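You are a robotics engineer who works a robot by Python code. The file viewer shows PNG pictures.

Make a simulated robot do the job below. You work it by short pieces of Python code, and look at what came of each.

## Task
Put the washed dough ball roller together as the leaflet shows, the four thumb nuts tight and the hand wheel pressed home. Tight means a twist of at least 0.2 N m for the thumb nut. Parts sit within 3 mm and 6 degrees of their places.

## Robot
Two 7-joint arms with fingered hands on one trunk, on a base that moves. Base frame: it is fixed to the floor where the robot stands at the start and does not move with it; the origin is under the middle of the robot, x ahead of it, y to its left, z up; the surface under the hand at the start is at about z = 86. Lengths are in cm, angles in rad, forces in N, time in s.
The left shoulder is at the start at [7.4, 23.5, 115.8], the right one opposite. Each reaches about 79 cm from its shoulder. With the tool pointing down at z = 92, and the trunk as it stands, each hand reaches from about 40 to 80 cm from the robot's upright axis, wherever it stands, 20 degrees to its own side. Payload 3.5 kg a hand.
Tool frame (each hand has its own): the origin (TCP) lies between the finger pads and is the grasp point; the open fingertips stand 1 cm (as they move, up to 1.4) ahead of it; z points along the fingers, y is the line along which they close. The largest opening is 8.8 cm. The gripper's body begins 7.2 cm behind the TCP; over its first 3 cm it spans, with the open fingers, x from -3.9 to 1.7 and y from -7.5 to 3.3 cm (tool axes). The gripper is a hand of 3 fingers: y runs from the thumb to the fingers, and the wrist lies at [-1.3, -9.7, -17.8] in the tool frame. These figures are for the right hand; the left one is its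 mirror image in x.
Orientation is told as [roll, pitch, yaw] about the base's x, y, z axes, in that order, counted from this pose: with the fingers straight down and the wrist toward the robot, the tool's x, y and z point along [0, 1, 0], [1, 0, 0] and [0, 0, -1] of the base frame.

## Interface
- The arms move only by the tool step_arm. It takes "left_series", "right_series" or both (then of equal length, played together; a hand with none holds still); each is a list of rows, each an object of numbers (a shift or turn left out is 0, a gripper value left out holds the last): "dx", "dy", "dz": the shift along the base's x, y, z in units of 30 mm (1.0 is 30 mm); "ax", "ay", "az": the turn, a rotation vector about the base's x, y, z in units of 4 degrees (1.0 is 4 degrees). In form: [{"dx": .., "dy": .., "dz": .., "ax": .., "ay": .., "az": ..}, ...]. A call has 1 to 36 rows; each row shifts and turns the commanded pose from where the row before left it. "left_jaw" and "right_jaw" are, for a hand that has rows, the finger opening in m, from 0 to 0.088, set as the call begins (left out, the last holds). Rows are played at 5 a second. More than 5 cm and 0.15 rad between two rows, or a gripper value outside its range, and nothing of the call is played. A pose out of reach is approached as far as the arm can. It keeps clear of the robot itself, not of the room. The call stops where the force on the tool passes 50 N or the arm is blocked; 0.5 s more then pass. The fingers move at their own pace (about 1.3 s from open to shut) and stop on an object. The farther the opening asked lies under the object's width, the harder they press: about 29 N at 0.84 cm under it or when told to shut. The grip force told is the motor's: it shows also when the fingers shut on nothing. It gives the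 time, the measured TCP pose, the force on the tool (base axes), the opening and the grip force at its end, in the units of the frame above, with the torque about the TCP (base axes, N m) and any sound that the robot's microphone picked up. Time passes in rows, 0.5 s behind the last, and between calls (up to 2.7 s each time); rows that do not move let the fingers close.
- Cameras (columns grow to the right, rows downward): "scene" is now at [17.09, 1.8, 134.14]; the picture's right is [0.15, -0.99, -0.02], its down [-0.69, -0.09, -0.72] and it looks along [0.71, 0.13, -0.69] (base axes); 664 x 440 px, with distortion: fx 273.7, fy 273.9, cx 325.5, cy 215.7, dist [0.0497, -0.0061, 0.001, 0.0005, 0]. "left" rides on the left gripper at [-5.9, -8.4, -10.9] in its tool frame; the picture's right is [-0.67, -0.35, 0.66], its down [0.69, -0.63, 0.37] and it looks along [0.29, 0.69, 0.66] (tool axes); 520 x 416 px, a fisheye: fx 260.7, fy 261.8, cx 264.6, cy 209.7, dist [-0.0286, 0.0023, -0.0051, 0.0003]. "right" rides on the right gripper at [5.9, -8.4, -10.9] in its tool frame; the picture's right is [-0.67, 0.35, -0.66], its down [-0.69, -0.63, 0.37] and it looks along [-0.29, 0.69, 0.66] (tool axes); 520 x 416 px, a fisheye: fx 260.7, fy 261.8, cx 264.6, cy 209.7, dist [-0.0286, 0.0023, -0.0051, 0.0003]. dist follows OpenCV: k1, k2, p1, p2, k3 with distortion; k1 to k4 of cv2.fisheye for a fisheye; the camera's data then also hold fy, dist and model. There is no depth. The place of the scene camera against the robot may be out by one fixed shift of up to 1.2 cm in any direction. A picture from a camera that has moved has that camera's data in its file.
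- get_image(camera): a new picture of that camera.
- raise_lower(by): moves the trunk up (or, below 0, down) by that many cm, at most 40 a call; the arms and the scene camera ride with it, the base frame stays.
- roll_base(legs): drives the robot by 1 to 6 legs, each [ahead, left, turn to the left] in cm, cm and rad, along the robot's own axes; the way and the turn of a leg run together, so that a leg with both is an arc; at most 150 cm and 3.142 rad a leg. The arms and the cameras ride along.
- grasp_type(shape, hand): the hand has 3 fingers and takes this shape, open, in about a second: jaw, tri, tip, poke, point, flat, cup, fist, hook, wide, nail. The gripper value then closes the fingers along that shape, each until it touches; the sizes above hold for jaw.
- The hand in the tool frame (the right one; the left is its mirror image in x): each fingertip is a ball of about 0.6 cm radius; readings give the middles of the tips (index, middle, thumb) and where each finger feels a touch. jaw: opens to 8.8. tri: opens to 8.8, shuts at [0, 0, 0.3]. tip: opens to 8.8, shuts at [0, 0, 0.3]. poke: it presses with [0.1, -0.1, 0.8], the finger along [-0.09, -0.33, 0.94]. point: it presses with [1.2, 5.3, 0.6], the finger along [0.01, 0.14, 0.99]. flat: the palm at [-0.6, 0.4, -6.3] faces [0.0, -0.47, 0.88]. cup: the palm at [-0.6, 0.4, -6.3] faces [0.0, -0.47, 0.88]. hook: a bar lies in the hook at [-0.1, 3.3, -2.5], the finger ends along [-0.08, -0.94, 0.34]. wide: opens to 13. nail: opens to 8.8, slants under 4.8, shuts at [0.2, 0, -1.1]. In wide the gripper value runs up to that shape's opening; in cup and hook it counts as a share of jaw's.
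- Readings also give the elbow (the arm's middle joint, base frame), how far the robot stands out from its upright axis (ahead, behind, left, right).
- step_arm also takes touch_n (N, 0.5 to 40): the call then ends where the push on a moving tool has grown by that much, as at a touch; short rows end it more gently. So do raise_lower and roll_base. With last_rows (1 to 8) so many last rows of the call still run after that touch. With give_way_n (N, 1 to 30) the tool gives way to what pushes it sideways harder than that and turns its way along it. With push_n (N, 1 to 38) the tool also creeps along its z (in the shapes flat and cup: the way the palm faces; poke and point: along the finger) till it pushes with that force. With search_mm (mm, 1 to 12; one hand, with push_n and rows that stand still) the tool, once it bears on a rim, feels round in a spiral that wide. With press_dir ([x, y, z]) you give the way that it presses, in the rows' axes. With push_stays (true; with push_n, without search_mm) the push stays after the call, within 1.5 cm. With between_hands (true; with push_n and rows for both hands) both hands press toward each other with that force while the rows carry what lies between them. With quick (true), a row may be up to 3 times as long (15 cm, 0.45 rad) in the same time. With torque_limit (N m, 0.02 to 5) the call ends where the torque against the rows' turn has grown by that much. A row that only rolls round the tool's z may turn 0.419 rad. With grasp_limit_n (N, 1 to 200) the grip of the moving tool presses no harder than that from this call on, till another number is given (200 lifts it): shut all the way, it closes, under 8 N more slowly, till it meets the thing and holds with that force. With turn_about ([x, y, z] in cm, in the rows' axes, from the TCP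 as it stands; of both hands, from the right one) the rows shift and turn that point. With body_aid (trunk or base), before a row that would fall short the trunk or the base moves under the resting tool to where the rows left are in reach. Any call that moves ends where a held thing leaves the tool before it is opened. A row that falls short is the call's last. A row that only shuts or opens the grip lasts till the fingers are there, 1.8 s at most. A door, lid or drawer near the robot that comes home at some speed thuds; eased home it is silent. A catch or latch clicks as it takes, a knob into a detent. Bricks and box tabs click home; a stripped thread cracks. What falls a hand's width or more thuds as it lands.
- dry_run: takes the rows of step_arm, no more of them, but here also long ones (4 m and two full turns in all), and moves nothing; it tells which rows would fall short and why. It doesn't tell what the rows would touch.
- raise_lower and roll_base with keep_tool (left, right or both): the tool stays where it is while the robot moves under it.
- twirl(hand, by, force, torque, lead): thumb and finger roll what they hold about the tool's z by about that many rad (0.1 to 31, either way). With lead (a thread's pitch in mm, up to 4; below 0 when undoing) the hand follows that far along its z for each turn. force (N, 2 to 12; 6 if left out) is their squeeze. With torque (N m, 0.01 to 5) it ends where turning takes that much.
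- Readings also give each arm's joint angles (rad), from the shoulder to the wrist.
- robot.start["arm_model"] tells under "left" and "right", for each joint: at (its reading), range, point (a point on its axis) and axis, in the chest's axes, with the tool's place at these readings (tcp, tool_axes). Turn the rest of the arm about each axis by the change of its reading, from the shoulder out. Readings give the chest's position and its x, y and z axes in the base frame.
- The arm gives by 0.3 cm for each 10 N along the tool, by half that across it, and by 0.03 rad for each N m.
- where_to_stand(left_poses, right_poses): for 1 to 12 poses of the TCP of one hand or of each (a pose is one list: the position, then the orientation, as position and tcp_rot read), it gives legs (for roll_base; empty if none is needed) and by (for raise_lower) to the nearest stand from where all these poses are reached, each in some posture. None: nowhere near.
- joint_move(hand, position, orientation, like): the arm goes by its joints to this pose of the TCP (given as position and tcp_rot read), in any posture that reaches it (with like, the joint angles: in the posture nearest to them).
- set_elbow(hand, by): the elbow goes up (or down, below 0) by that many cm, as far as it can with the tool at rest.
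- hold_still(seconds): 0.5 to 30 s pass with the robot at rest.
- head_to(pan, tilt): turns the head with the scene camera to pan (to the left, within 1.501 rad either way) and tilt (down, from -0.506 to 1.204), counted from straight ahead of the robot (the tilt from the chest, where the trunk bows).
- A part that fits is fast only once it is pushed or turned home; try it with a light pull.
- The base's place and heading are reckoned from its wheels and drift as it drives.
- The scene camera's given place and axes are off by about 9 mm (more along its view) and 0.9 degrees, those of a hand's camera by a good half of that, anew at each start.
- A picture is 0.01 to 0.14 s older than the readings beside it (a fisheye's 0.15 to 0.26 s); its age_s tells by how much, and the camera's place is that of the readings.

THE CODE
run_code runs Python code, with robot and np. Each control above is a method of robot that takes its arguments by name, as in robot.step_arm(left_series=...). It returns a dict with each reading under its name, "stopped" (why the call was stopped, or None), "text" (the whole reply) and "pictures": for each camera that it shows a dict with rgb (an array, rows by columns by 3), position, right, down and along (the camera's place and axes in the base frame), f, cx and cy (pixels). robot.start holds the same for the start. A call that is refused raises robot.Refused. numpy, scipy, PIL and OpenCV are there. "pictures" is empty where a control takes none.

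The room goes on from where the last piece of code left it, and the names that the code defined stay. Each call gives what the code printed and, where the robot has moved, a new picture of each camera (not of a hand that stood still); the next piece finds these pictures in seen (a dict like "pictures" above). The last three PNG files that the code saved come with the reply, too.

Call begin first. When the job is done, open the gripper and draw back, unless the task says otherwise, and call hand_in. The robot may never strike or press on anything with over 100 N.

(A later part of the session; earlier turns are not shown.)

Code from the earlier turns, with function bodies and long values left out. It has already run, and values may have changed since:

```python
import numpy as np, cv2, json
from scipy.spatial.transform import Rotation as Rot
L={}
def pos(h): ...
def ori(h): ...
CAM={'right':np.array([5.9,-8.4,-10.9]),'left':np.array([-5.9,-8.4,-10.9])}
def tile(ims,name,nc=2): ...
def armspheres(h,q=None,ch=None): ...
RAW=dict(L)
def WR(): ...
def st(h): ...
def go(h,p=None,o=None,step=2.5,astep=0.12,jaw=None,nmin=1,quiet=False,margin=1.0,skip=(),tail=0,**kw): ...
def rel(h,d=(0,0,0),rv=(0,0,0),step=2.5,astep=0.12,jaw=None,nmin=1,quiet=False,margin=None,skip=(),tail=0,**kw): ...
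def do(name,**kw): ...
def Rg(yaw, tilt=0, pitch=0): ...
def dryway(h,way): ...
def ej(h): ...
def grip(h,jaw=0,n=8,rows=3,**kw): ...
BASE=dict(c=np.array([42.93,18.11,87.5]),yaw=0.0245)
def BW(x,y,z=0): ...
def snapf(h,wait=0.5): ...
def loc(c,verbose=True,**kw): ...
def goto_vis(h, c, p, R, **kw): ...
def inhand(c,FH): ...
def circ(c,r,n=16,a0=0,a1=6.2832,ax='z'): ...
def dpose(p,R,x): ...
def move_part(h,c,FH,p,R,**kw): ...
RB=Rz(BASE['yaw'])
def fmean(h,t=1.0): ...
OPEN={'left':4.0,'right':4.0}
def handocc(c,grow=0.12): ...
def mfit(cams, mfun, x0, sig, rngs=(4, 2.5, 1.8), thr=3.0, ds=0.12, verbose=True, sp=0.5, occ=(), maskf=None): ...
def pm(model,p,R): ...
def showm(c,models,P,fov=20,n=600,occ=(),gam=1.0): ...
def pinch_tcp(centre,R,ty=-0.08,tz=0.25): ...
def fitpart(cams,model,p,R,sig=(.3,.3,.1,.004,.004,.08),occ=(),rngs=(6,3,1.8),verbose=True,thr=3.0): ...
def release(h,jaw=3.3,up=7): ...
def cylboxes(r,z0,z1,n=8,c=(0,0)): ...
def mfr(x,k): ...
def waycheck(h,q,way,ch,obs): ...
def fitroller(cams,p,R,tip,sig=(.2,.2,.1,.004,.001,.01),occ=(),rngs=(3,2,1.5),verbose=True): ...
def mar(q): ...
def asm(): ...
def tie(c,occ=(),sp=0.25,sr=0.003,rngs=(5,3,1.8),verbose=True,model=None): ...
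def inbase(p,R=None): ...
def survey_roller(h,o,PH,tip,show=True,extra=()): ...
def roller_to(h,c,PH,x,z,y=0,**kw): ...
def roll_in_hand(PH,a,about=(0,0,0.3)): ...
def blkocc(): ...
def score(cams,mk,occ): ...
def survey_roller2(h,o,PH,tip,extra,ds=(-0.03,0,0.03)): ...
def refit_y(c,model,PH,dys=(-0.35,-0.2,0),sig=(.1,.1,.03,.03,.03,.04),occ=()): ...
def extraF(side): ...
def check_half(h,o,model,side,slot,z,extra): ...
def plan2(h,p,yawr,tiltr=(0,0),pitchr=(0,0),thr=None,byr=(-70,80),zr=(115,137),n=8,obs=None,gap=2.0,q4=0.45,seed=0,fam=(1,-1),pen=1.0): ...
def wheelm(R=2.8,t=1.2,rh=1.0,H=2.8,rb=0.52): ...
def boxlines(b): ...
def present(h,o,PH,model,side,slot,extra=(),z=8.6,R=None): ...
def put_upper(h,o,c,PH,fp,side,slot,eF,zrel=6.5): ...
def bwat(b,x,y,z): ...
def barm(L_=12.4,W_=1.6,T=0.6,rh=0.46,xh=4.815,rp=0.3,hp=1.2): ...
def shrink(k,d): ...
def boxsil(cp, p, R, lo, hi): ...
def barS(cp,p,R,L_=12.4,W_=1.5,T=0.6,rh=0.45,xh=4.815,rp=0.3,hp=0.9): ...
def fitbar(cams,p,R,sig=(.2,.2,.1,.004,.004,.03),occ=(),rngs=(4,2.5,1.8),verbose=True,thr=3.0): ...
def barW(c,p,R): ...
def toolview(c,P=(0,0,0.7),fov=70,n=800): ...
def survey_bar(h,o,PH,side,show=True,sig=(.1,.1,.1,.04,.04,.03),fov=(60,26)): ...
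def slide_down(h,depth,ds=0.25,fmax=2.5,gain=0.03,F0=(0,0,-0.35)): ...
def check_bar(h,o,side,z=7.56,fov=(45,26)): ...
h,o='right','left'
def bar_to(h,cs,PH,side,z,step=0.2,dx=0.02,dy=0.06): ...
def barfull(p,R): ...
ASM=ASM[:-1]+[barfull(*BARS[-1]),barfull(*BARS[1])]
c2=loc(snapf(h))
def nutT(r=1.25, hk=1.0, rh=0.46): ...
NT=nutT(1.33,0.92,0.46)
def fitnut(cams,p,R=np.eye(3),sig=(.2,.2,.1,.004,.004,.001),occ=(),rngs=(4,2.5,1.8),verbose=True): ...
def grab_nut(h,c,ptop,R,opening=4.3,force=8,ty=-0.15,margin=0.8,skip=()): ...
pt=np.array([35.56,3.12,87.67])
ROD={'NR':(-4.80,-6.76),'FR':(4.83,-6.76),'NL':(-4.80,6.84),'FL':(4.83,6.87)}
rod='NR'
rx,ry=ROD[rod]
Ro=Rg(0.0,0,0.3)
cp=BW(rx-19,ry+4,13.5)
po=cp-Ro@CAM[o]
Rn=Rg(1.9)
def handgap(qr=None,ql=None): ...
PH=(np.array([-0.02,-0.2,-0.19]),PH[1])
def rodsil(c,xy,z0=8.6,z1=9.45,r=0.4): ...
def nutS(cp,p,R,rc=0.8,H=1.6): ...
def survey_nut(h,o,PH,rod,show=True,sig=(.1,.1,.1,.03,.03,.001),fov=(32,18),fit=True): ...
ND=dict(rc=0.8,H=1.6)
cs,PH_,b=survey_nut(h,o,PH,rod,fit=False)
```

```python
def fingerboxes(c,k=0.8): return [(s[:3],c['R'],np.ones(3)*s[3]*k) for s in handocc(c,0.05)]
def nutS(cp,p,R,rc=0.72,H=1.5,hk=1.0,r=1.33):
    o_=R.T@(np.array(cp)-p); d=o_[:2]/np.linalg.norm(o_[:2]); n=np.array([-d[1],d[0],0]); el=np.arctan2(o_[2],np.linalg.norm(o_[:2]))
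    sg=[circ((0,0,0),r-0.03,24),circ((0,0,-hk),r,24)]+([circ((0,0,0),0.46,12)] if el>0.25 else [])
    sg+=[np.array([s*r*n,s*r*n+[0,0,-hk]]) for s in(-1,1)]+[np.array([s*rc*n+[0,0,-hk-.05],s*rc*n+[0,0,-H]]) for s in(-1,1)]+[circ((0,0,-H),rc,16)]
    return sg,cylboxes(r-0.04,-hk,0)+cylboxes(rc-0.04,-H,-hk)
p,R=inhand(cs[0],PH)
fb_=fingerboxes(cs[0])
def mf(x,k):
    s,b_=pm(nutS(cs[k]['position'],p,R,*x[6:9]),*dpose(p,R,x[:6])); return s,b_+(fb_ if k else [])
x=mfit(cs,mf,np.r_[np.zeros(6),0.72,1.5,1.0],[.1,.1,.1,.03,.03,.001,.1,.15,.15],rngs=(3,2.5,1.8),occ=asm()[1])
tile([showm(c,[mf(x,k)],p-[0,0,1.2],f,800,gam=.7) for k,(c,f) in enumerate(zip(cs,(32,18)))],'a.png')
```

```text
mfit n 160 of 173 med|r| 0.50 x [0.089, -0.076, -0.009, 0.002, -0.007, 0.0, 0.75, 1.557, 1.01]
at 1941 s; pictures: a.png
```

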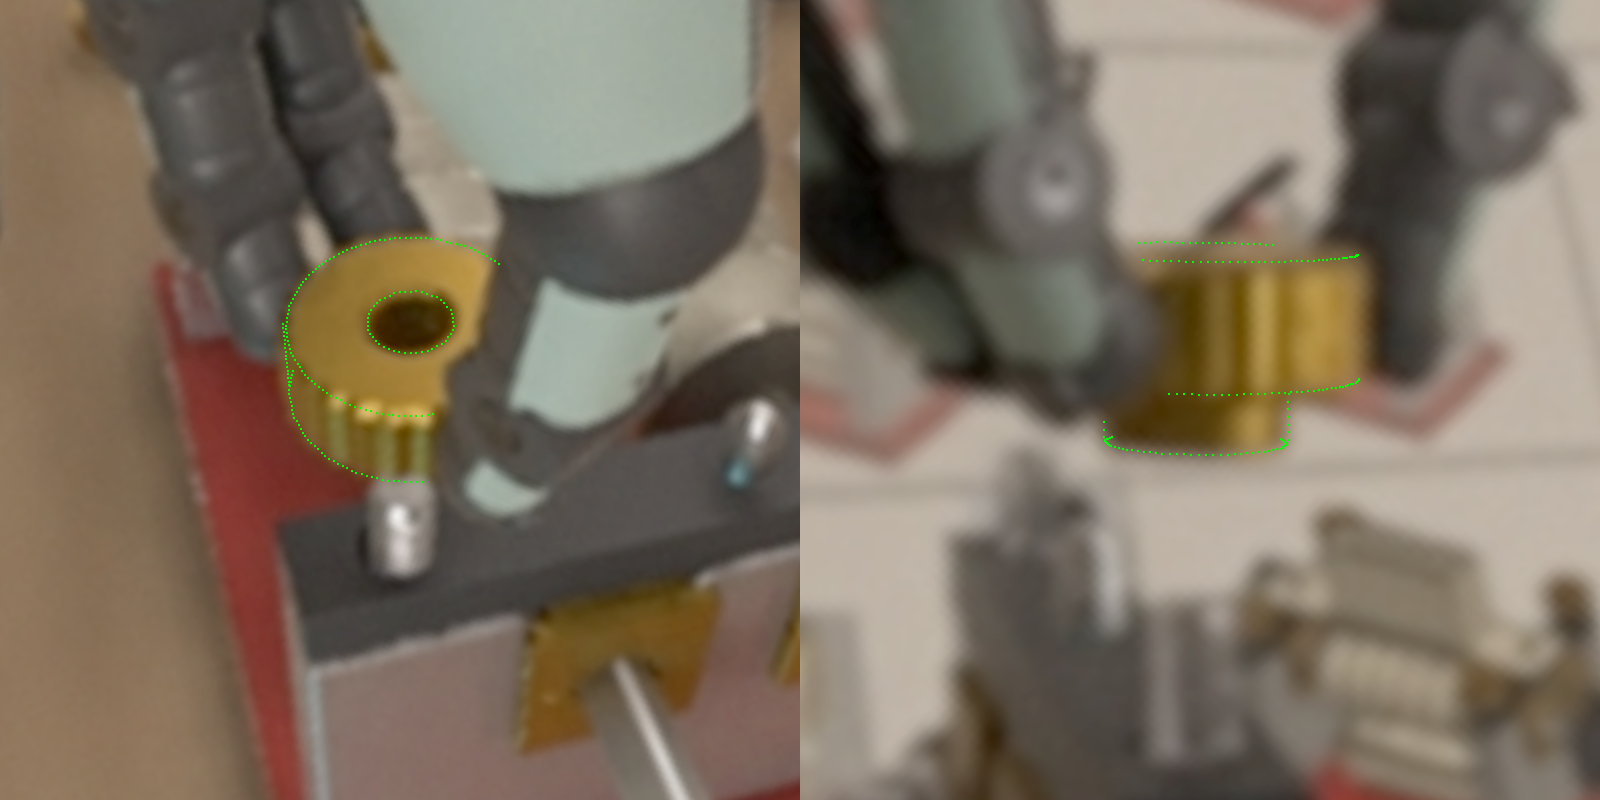

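```python
ND=dict(rc=0.75,H=1.55,hk=1.0); NT=nutT(1.33,1.0,0.46)
p,R=dpose(p,R,x[:6]); PH=(cs[0]['R'].T@(p-cs[0]['tcp']),cs[0]['R'].T@R)
def survey_nut(h,o,PH,rod,show=True,sig=(.1,.1,.1,.03,.03,.001),fov=(32,18),world=None):
    cs=[loc(snapf(h),verbose=False),loc(snapf(o,0),verbose=False)]
    p,R=inhand(cs[0],PH) if world is None else world; oc=pm(NT,p,R)[1]
    cs=[tie(cs[0],oc,verbose=False),tie(cs[1],oc+fingerboxes(cs[0]),verbose=False)]
    p,R=inhand(cs[0],PH) if world is None else world; fb_=fingerboxes(cs[0])
    def mf(x,k):
        s,b_=pm(nutS(cs[k]['position'],p,R,**ND),*dpose(p,R,x[:6])); return s,b_+(fb_ if k else [])
    x=mfit(cs,mf,np.zeros(6),sig,rngs=(3,2.5,1.8),occ=asm()[1],verbose=False); ms=[mf(x,k) for k in (0,1)]; p2,R2=dpose(p,R,x)
    PH=(cs[0]['R'].T@(p2-cs[0]['tcp']),cs[0]['R'].T@R2)
    b=RB.T@(p2+R2@[0,0,-ND['H']]-BASE['c'])-np.r_[ROD[rod],0]
    print('  nut bottom',b,'axis',(RB.T@R2)[:2,2].round(3).tolist(),'PH',PH[0],'F',L.get(h+'_mean force'))
    if show: tile([showm(c,[m,(rodsil(c,ROD[rod]),[]),ASM[-2],ASM[-1]],p2-[0,0,1.2],f,800,gam=.7) for c,f,m in zip(cs,fov,ms)],'a.png')
    return cs,PH,b
def nut_to(h,cs,PH,rod,z,step=0.2):
    p,R=inhand(cs[0],PH); a=R[:,2]; rv=np.cross(a,[0,0,1]); Q=Rot.from_rotvec(rv).as_matrix()@R
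    return move_part(h,cs[0],PH,BW(*ROD[rod],z+ND['H']),Q,step=step,margin=None,quiet=True)
cs,PH,b=survey_nut(h,o,PH,rod,show=False)
for z in (10.0,9.9,9.9):
    nut_to(h,cs,PH,rod,z); cs,PH,b=survey_nut(h,o,PH,rod)
    if np.abs(b[:2]).max()<0.04 and z<10: break
```

```text
nut bottom [ 0.21  0.07 10.86] axis [-0.024, -0.031] PH [-0.14 -0.25 -0.13] F [0.83, 0.11, -1.04]
  nut bottom [ 0.01 -0.08 10.02] axis [0.008, 0.01] PH [-0.18 -0.25 -0.17] F [-0.07, -0.25, -0.78]
  nut bottom [-0.03  0.1   9.86] axis [-0.002, -0.011] PH [-0.17 -0.25 -0.15] F [0.02, -0.08, -0.72]
  nut bottom [-0.02 -0.04  9.96] axis [0.005, 0.004] PH [-0.16 -0.26 -0.16] F [-0.32, 0.31, -0.71]
at 1945 s; pictures: scene, right, a.png
```

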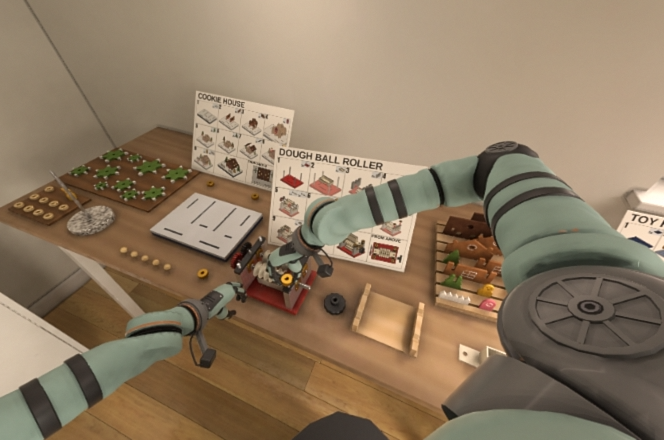

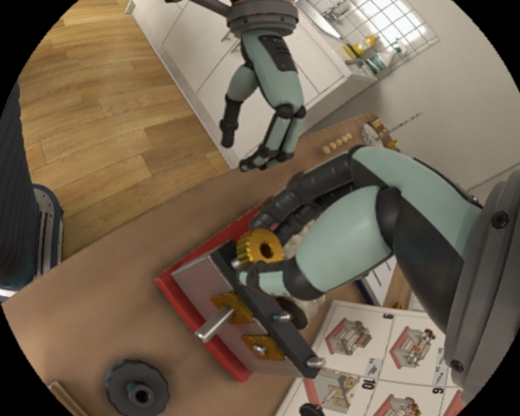

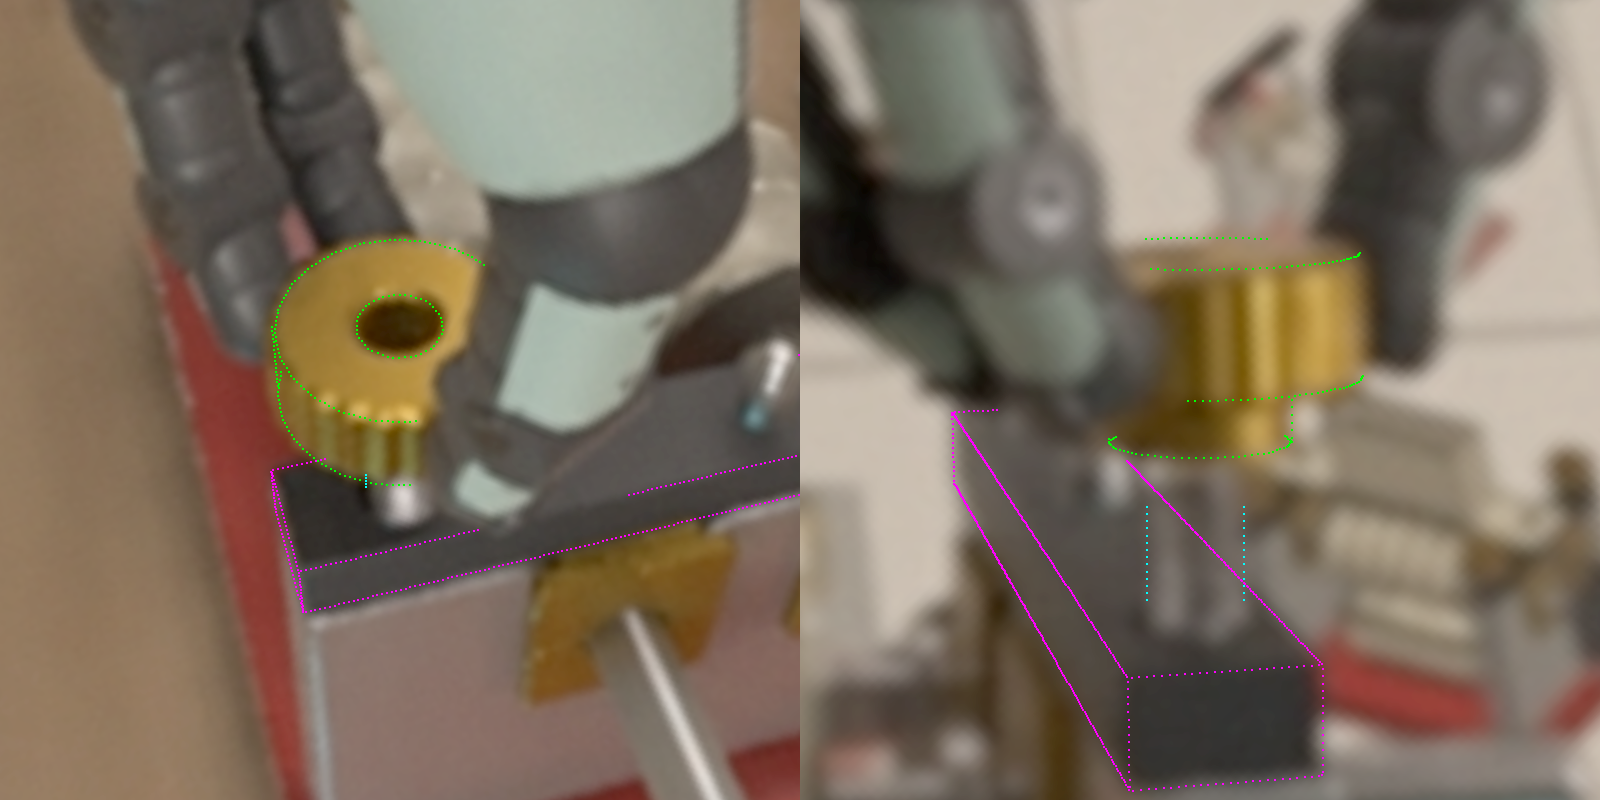

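```python
def feel_nut(h,depth=1.3,ds=0.12,fstop=1.8,gain=0.03):
    F0=fmean(h,2); d=0
    while d<depth-1e-6:
        rel(h,(0,0,-ds),step=0.06,quiet=True); d+=ds
        f=fmean(h,1.2)-F0; print('  d %.2f'%d,'dF',f,'z',pos(h)[2])
        if np.linalg.norm(f[:2])>0.8: rel(h,np.r_[np.clip(f[:2]*gain,-.08,.08),0],quiet=True)
        if f[2]>fstop: break
    return F0
F0=feel_nut(h); cs,PH,b=survey_nut(h,o,PH,rod)
```

```text
d 0.12 dF [ 0.14 -0.18  0.39] z 98.72999999999999
  d 0.24 dF [-0.13  0.06  0.37] z 98.58999999999999
  d 0.36 dF [0.44 0.04 0.4 ] z 98.46999999999998
  d 0.48 dF [0.95 0.22 0.62] z 98.38999999999999
  d 0.60 dF [0.4  0.1  0.41] z 98.17999999999999
  d 0.72 dF [1.02 0.78 0.47] z 98.08999999999999
  d 0.84 dF [0.4  0.53 0.23] z 97.92999999999999
  d 0.96 dF [2.03 0.06 0.58] z 97.77999999999999
  d 1.08 dF [-0.17  0.17  1.95] z 97.75999999999999
  nut bottom [ 0.06 -0.06  8.99] axis [0.009, -0.009] PH [-0.16 -0.27 -0.21] F [0.39, 0.31, 1.16]
at 1965 s; pictures: scene, right, a.png
```

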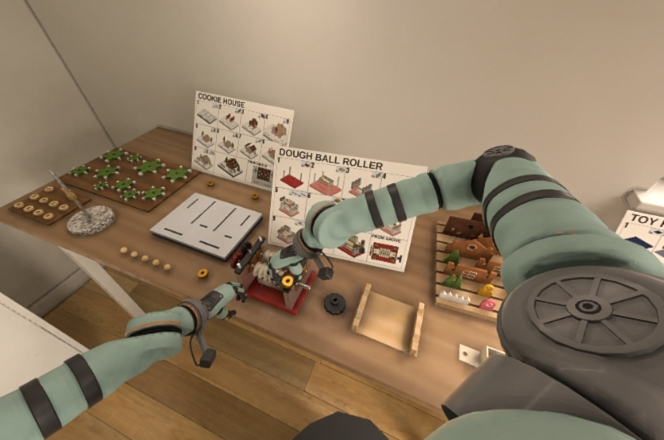

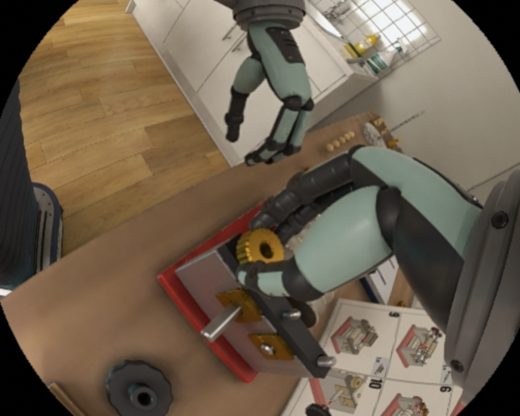

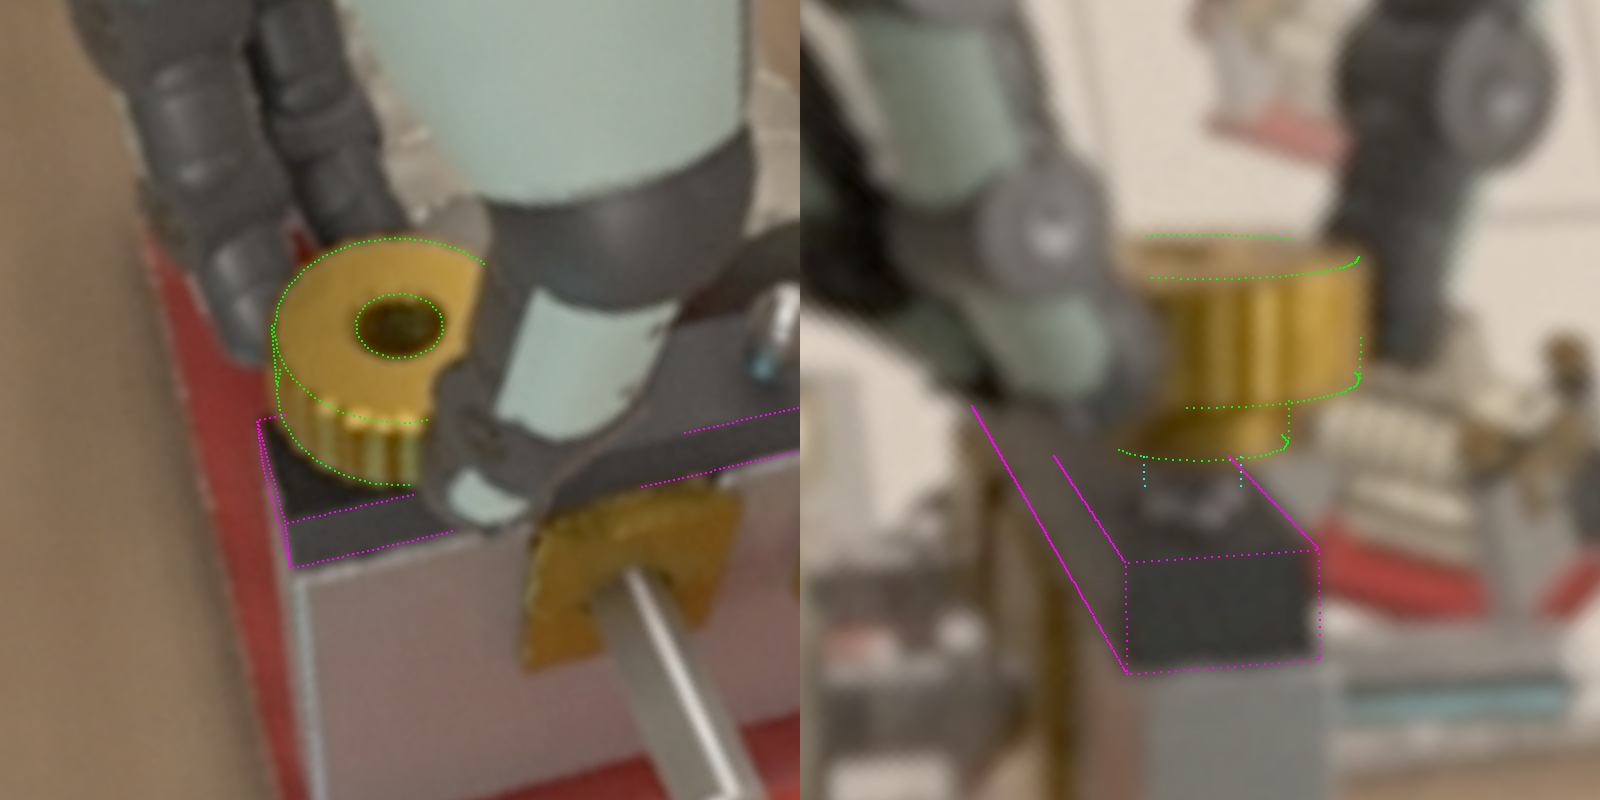

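```python
ta=WR().T@(ori(h)@np.r_[PH[0][:2],0])
r=rel(h,rv=(0,0,-0.9),astep=0.05,push_n=3.0,turn_about=[float(x) for x in ta],torque_limit=0.2); print(r['text'][:300])
print(fmean(h,1)-F0)
cs,PH,b=survey_nut(h,o,PH,rod)
```

```text
right p [38.25 11.54 97.79] rpy [0.035, 0.027, 1.003] F [-1.8, -1.1, 2.0] T [0.0, 0.01, 0.02] w 1.69 gf 8.1 cl (1.7, 'NR', 29)
time_s: 1969.4
left_position: [29.91, 21.22, 92.94]
left_tcp_rot: [0.008, -0.299, 0.029]
left_ft_force: [0.1, 0.4, 0.0]
left_ft_torque: [0.01, 0.01, 0.02]
left_gripper_width: 1.93
left_gripper_force: 0.0
left_shape: tri
left_fingertips: [[-0.71, 1.61, 0.28], [0.77, 1.55, 0.3], [-0.01, -1.64, 0.28]]

[-0.82 -1.03  2.59]
  nut bottom [-0.03  0.01  8.99] axis [-0.004, -0.016] PH [-0.12 -0.28 -0.3 ] F [-0.77, -0.64, 1.84]
at 1971 s; pictures: scene, right, a.png
```

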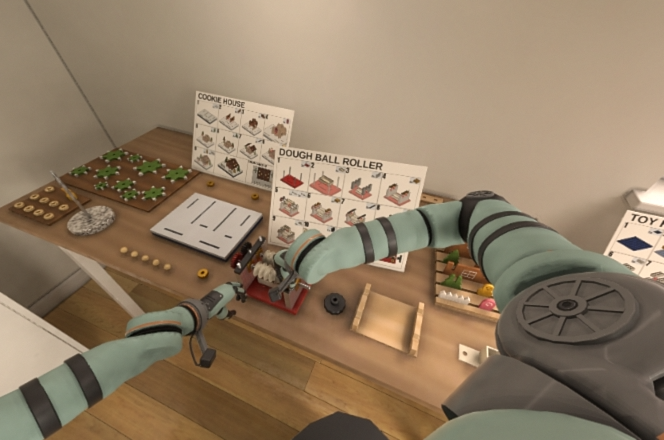

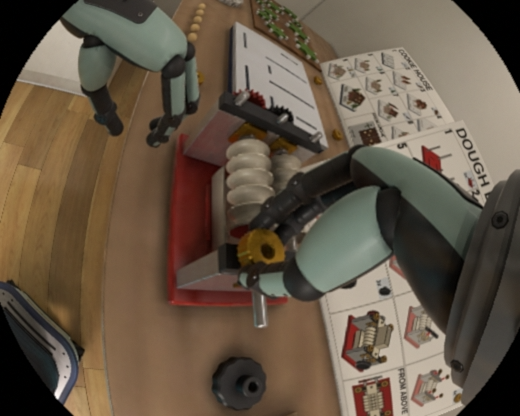

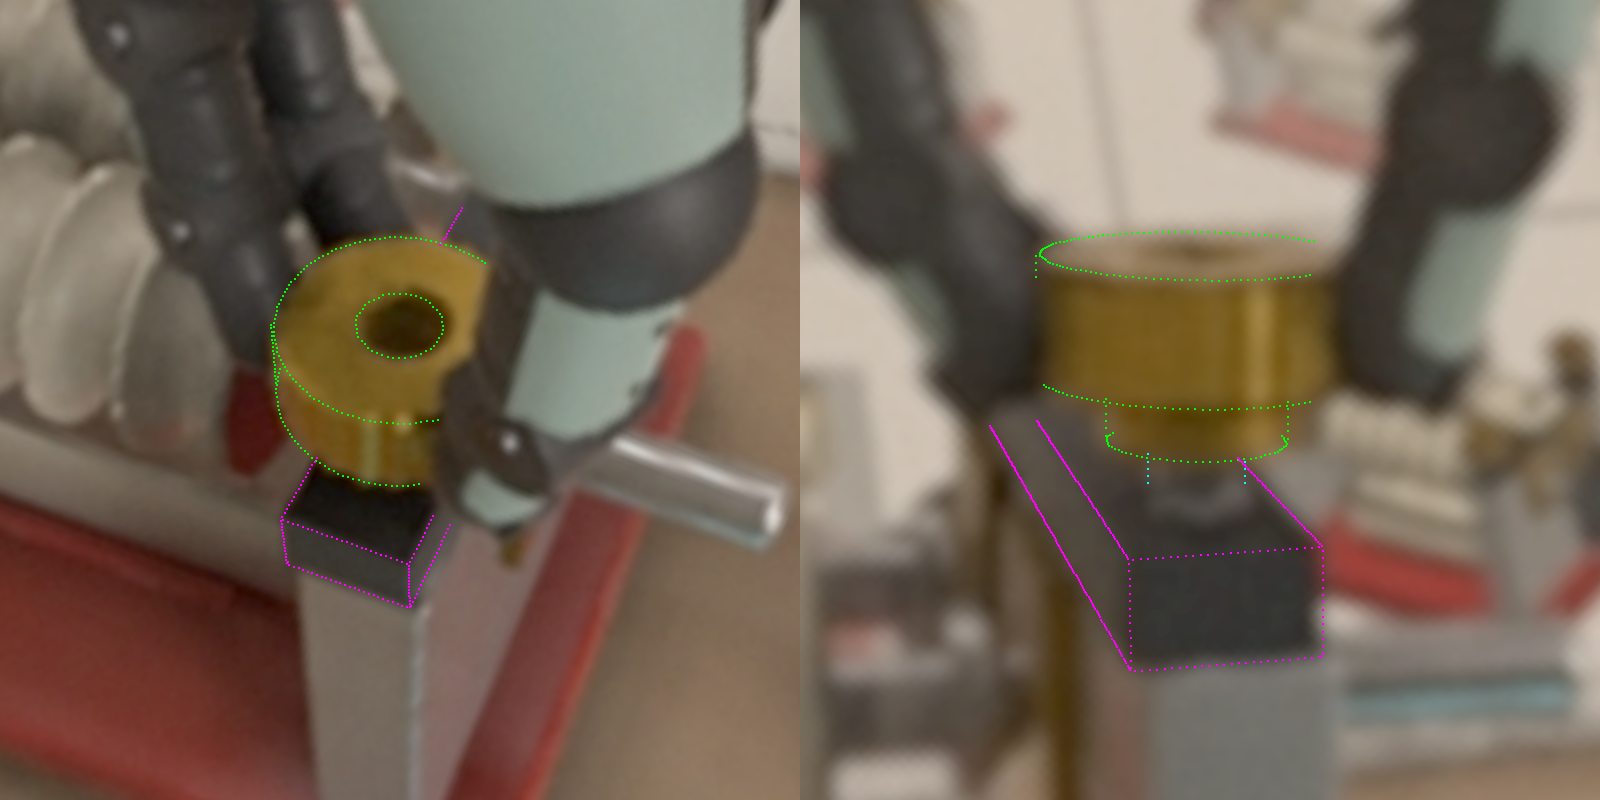

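```python
pnut=inhand(cs[0],PH)[0]; print(pnut)
rel(h,(0,0,0.05),quiet=True); release(h,jaw=3.6,up=4.5)
do('grasp_type',shape='tip',hand=h); print(L['right_fingertips'],L['right_gripper_width'])
OPEN[h]=3.7; go(h,None,Rg(1.3),jaw=3.7,nmin=6); print(L['right_fingertips'])
cs,_,b=survey_nut(h,o,PH,rod,world=(BW(rx,ry,9.0+1.55),np.eye(3)),fov=(40,30))
```

```text
[38.26 11.22 97.94]
right p [ 38.37  11.53 102.18] rpy [0.035, 0.027, 1.003] F [0.6, -0.3, -0.2] T [0.0, 0.02, 0.0] w 3.36 gf 0.0 cl (4.9, 'NR', 29)
[[0.1, 4.92, 0.2], [-0.75, -0.31, -3.68], [0.05, -4.93, 0.07]] 7.54
right p [ 38.37  11.57 102.2 ] rpy [-0.005, -0.002, 1.298] F [0.3, 0.3, 0.3] T [-0.01, -0.01, -0.01] w 3.63 gf 0.1 cl (5.1, 'NR', 29)
[[0.07, 2.35, 0.35], [-0.84, -0.22, -3.96], [-0.04, -2.63, 0.31]]
  nut bottom [ 0.05 -0.01  8.96] axis [-0.012, -0.007] PH [-0.01 -0.36  4.15] F [0.08, 0.13, -0.12]
at 1979 s; pictures: scene, right, a.png
```

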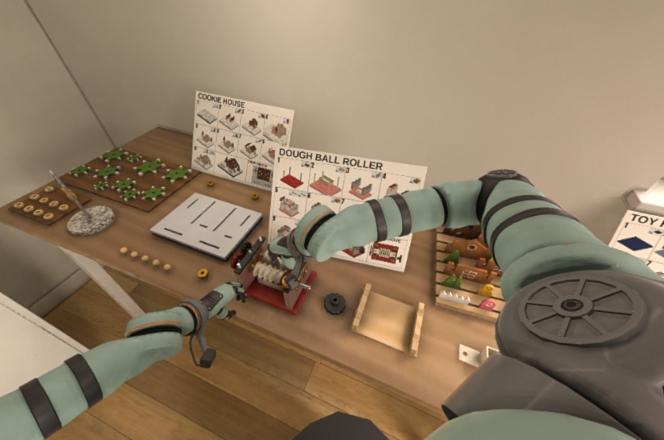

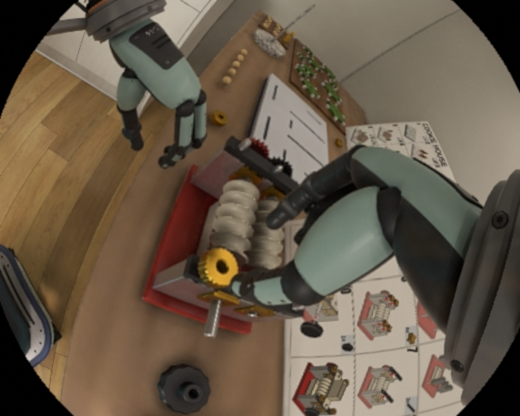

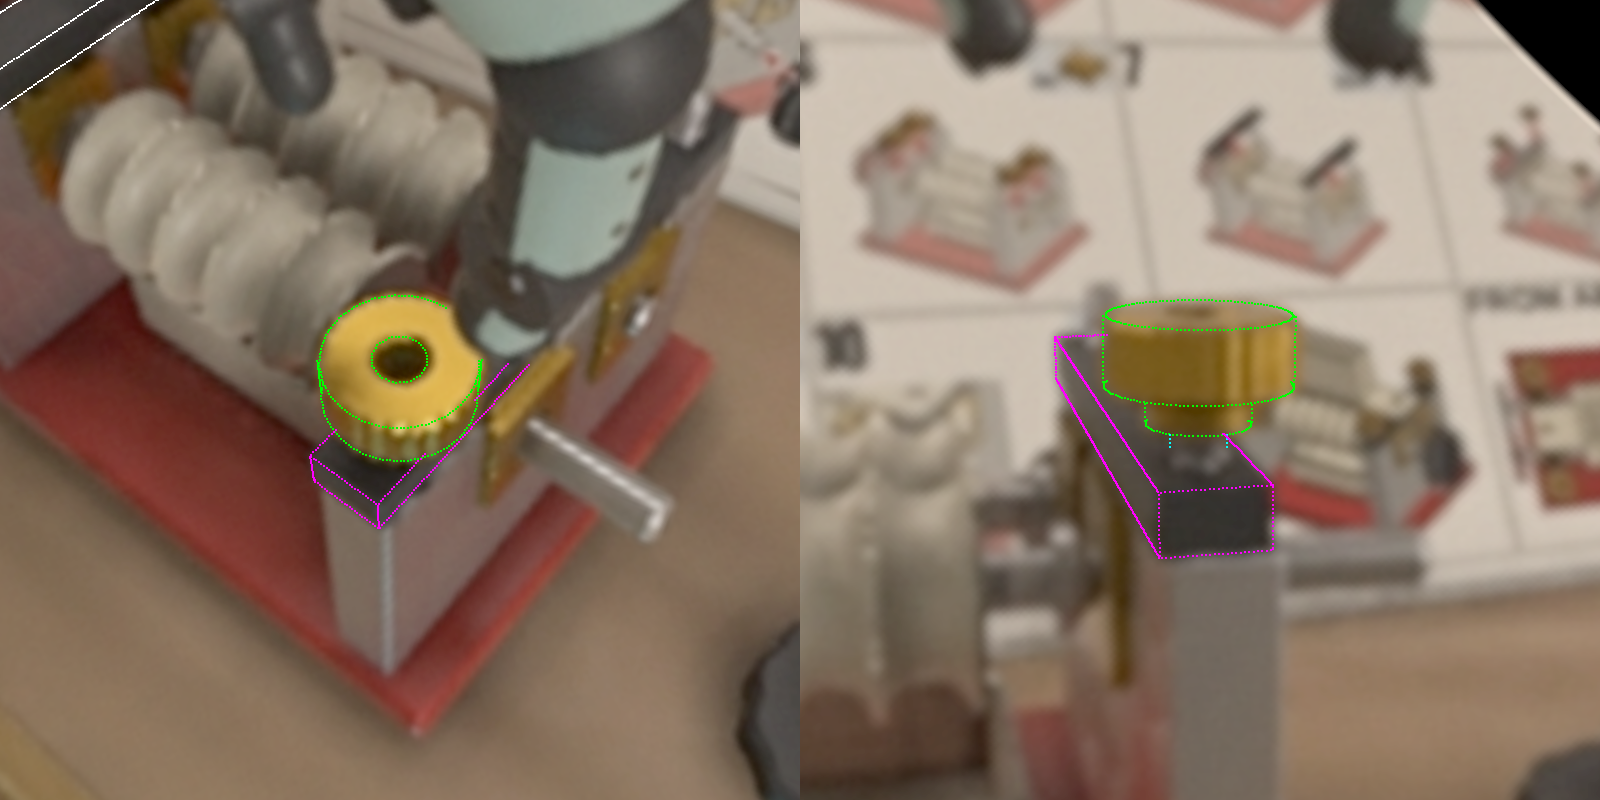

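```python
Rt=Rg(1.6)
def pinch_nut(h,o,cs,rod,zb,R,ty=-0.08,tz=-0.22):
    ptop=BW(*ROD[rod],zb+ND['H']); p=ptop-R@np.array([0,ty,tz])
    goto_vis(h,cs[0],p+[0,0,1.6],R,step=0.8,margin=None,quiet=True)
    cs,P,b=survey_nut(h,o,None,rod,world=(ptop,np.eye(3)),show=False)
    d=cs[0]['R']@(P[0]-[0,ty,tz]); r=rel(h,d,step=0.2,touch_n=3,quiet=True)
    cs,P,b=survey_nut(h,o,None,rod,world=(ptop,np.eye(3)),show=False)
    d=cs[0]['R']@(P[0]-[0,ty,tz])
    if np.abs(d).max()>0.08: rel(h,d,step=0.1,quiet=True); cs,P,b=survey_nut(h,o,None,rod,world=(ptop,np.eye(3)),show=False)
    return cs,P,b
cs,P,b=pinch_nut(h,o,cs,rod,8.96,Rt)
r=do('twirl',hand=h,by=3.14,force=4,torque=0.08,lead=1.25); st(h); print({k:v for k,v in r.items() if k not in RAW or 'roll' in k or 'twirl' in k if k not in('text','pictures')})
cs,P,b=survey_nut(h,o,None,rod,world=(BW(rx,ry,8.9+1.55),np.eye(3)))
```

```text
nut bottom [ 0.01 -0.01  8.99] axis [0.009, -0.001] PH [-0.11 -0.07  1.42] F [0.11, 0.06, 0.04]
  nut bottom [0.04 0.   8.98] axis [0.016, 0.0] PH [-0.05 -0.07 -0.2 ] F [-0.22, 0.24, -0.05]
  >> fingers rolled: 3.124 | strokes: 6
right p [38.39 11.11 97.83] rpy [-0.003, 0.0, 1.603] F [-0.35, -0.51, 0.18] T [0.01, 0.02, 0.0] w 2.99 gf 0.1 cl (1.5, 'NR', 29)
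{'fingers rolled': 3.124}
  nut bottom [ 0.06 -0.03  8.88] axis [0.015, -0.003] PH [-0.02 -0.08 -0.1 ] F [-0.25, -0.05, -0.14]
at 1999 s; pictures: scene, right, a.png
```

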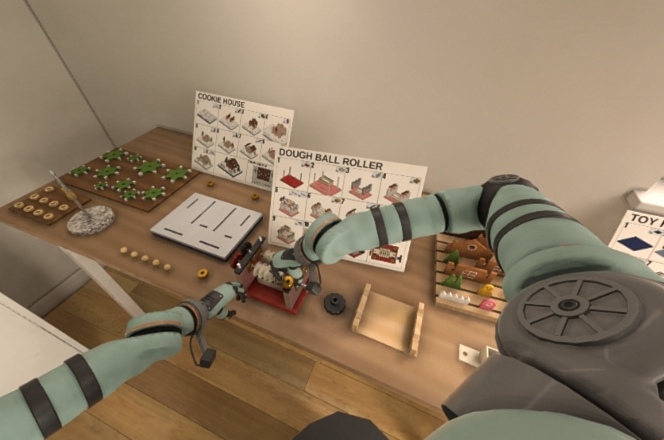

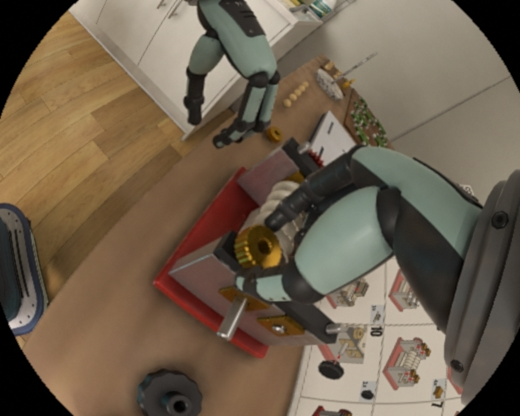

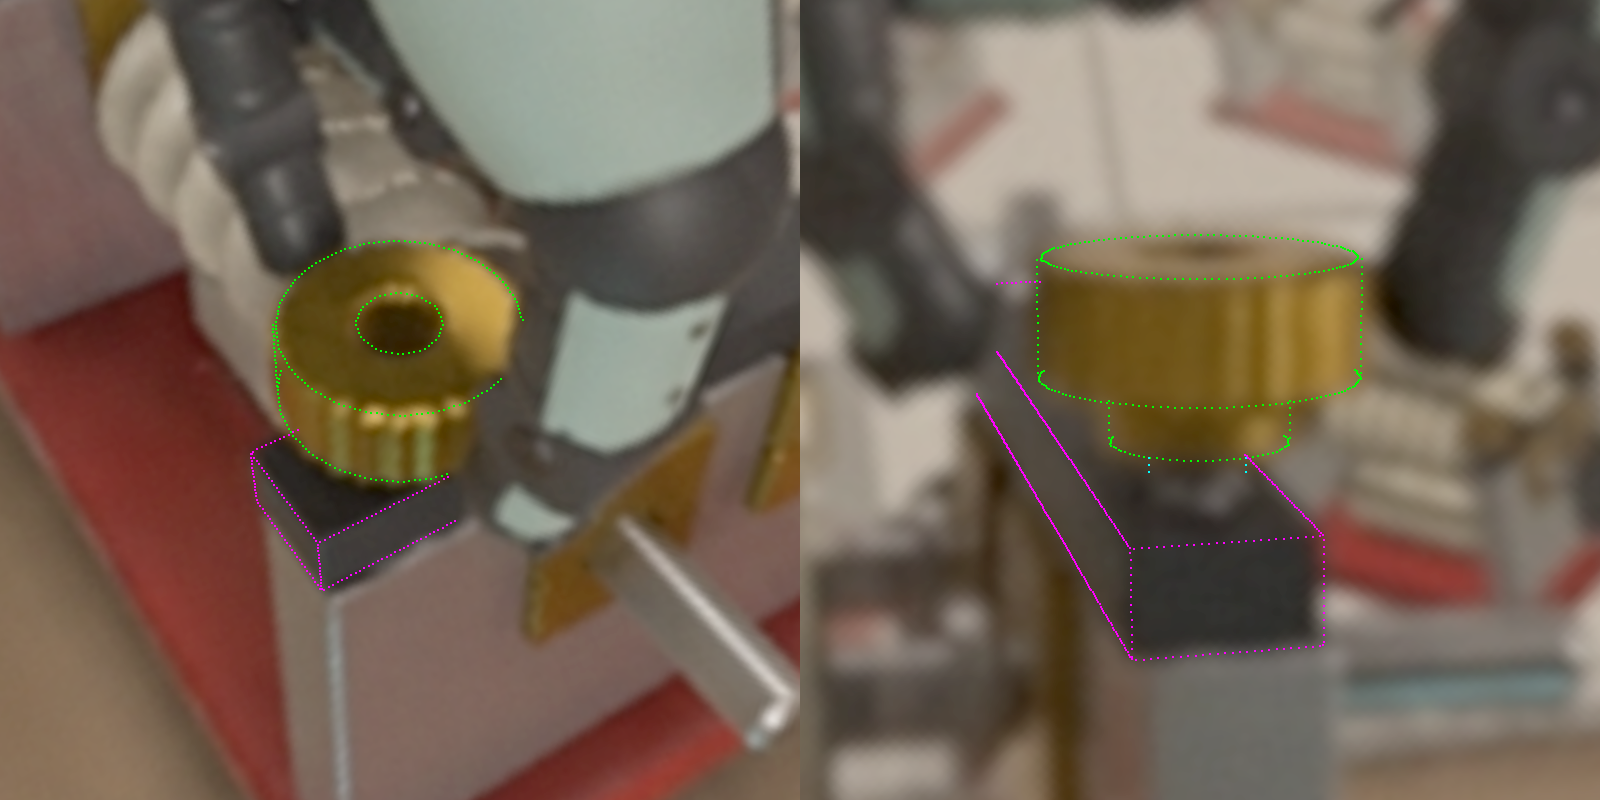

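```python
r=do('twirl',hand=h,by=9.4,force=4,torque=0.08,lead=2.0); st(h)
cs,P,b=survey_nut(h,o,None,rod,world=(BW(rx,ry,8.62+1.55),np.eye(3)))
```

```text
>> fingers rolled: 9.407 | strokes: 15
right p [38.42 11.27 97.45] rpy [-0.003, 0.0, 1.603] F [0.07, -0.26, 0.08] T [0.03, 0.01, -0.02] w 2.5 gf 0.0 cl (1.3, 'NR', 29)
  nut bottom [ 0.01 -0.01  8.65] axis [0.011, 0.013] PH [ 0.03 -0.04 -0.18] F [0.15, 0.08, 0.28]
at 2031 s; pictures: scene, right, a.png
```

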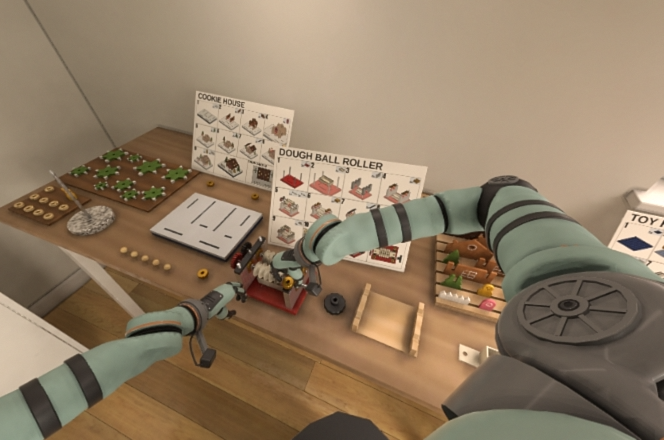

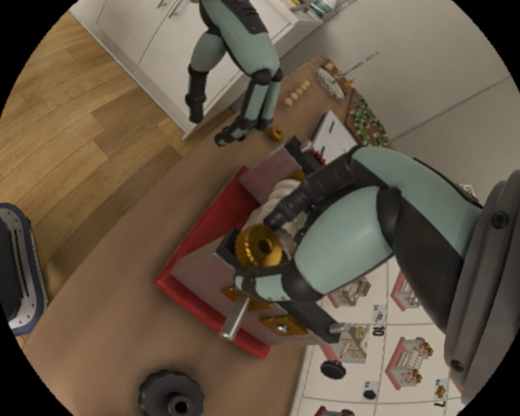

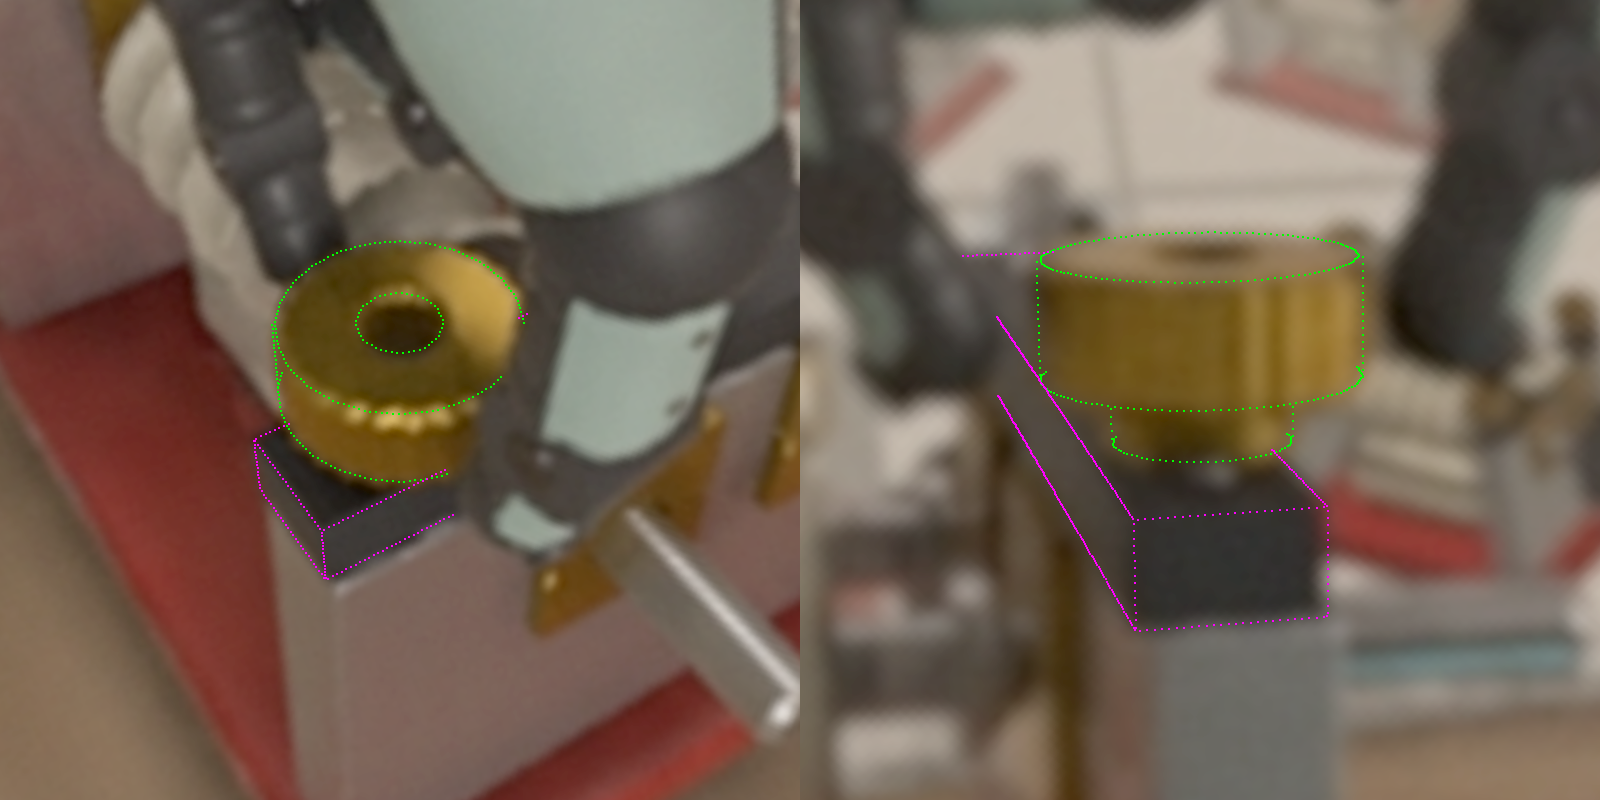

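```python
r=do('twirl',hand=h,by=15,force=4,torque=0.06,lead=1.5); st(h)
cs,P,b=survey_nut(h,o,None,rod,world=(BW(rx,ry,8.42+1.55),np.eye(3)))
```

```text
>> fingers rolled: 6.685 | strokes: 10 | stopped: the twist at the wrist rose to the torque asked for
right p [38.54 11.29 97.27] rpy [0.0, 0.004, 1.622] F [-0.6, 0.0, -0.4] T [-0.03, -0.01, 0.04] w 4.26 gf 0.0 cl (1.2, 'NR', 29)
  nut bottom [ 0.05 -0.05  8.49] axis [0.015, 0.018] PH [ 0.15 -0.04 -0.16] F [-0.03, 0.0, -0.08]
at 2064 s; pictures: scene, right, a.png
```

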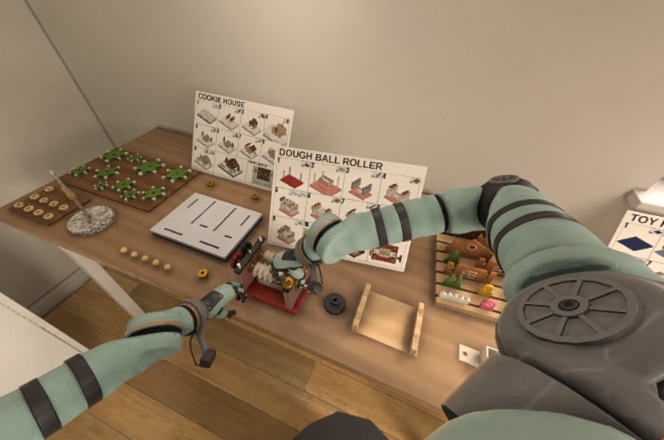

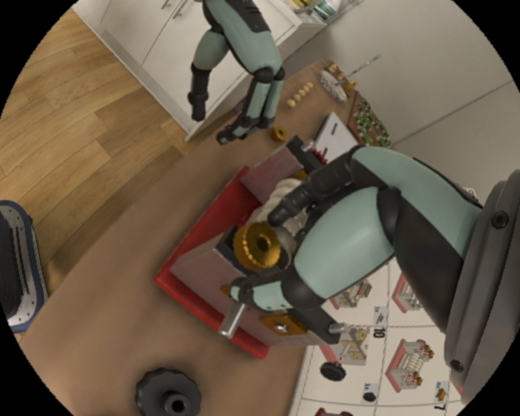

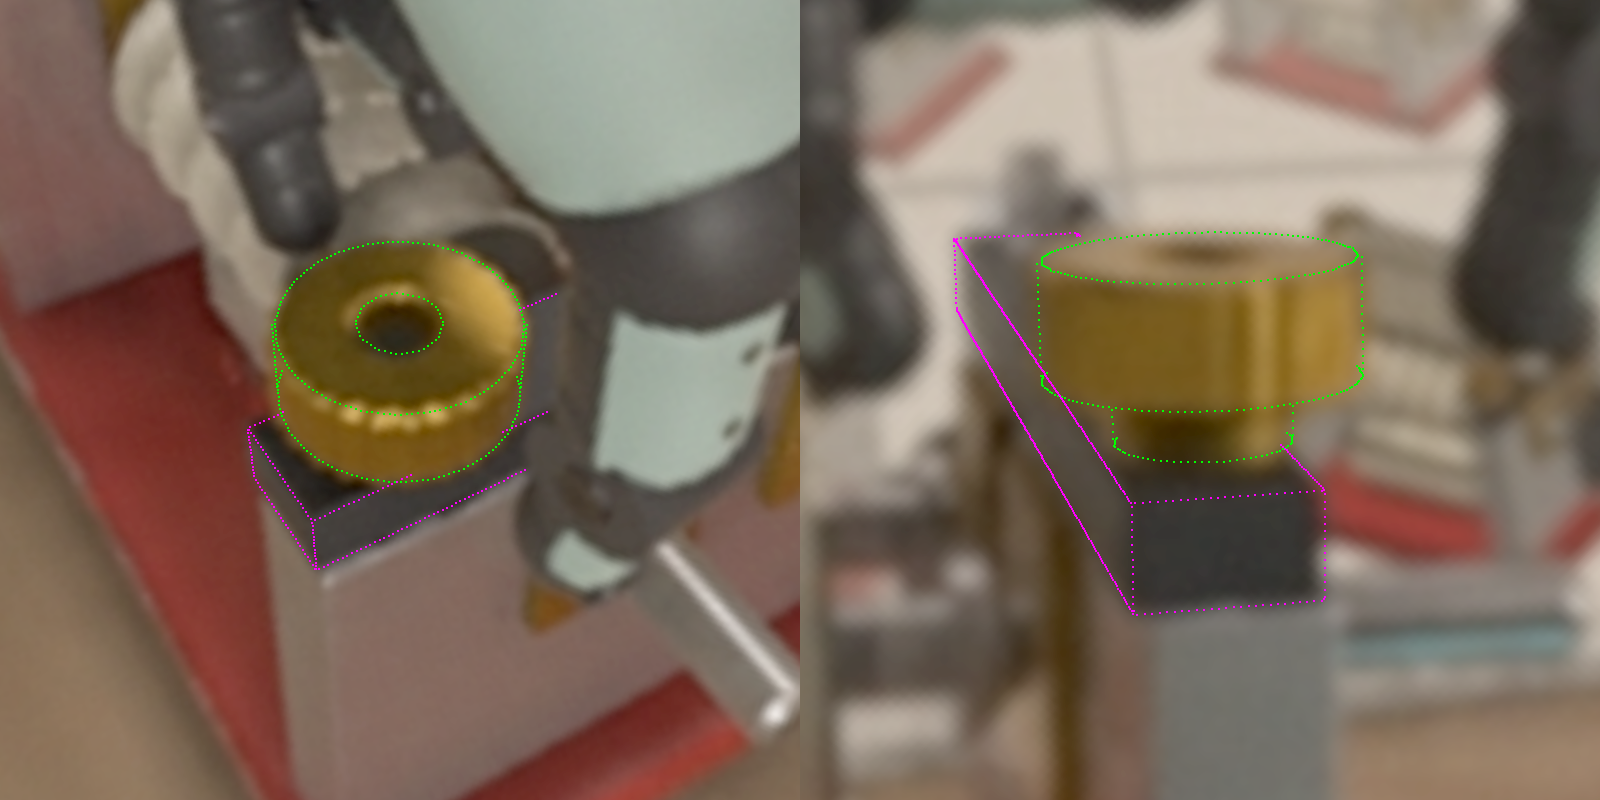

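```python
def tmean(h,n=6):
    T=[];F=[]
    for i in range(n):
        do('hold_still',seconds=0.5); T.append(L[h+'_ft_torque']); F.append(L[h+'_mean force'])
    return WR()@np.mean(T,0),WR()@np.mean(F,0)
rel(h,(0,0,3),step=0.8,quiet=True); do('grasp_type',shape='tri',hand=h); OPEN[h]=4.0; go(h,None,Rg(1.9),jaw=4.0,nmin=6,quiet=True)
cs,P,b=survey_nut(h,o,None,rod,world=(BW(rx,ry,8.48+1.55),np.eye(3)),show=False)
cs,P,b=pinch_nut(h,o,cs,rod,8.48,Rg(1.9),ty=-0.22,tz=-0.2)
T0,F0=tmean(h); print(T0,F0)
grip(h,0,8,5); print(fmean(h,1)-F0)
```

```text
nut bottom [0.01 0.   8.49] axis [-0.005, -0.009] PH [ 0.27 -0.07  2.78] F [-0.31, -0.06, -0.32]
  nut bottom [ 0.01 -0.03  8.49] axis [0.0, 0.009] PH [ 0.02 -0.15  1.36] F [0.4, -0.28, -0.12]
  nut bottom [-0.   -0.04  8.51] axis [-0.003, 0.011] PH [-0.02 -0.29 -0.14] F [0.0, -0.03, 0.34]
[ 0.    0.01 -0.  ] [ 0.13 -0.13  0.18]
right p [38.22 11.49 97.32] rpy [0.006, 0.004, 1.907] F [0.08, -0.06, 0.07] T [0.0, 0.04, 0.02] w 1.81 gf 7.8 cl (1.5, 'NR', 29)
   tips [[0.85, 1.23, 0.46], [-0.8, 1.42, 0.31], [-0.04, -2.05, 0.18]] ['right_touch: [[0.63, 1.03, 0.36], [-0.62, 0.94, 0.34], [-0.03, -1.48, 0.21]]']
[ 0.06 -0.14 -0.3 ]
at 2078 s; pictures: scene, right
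```

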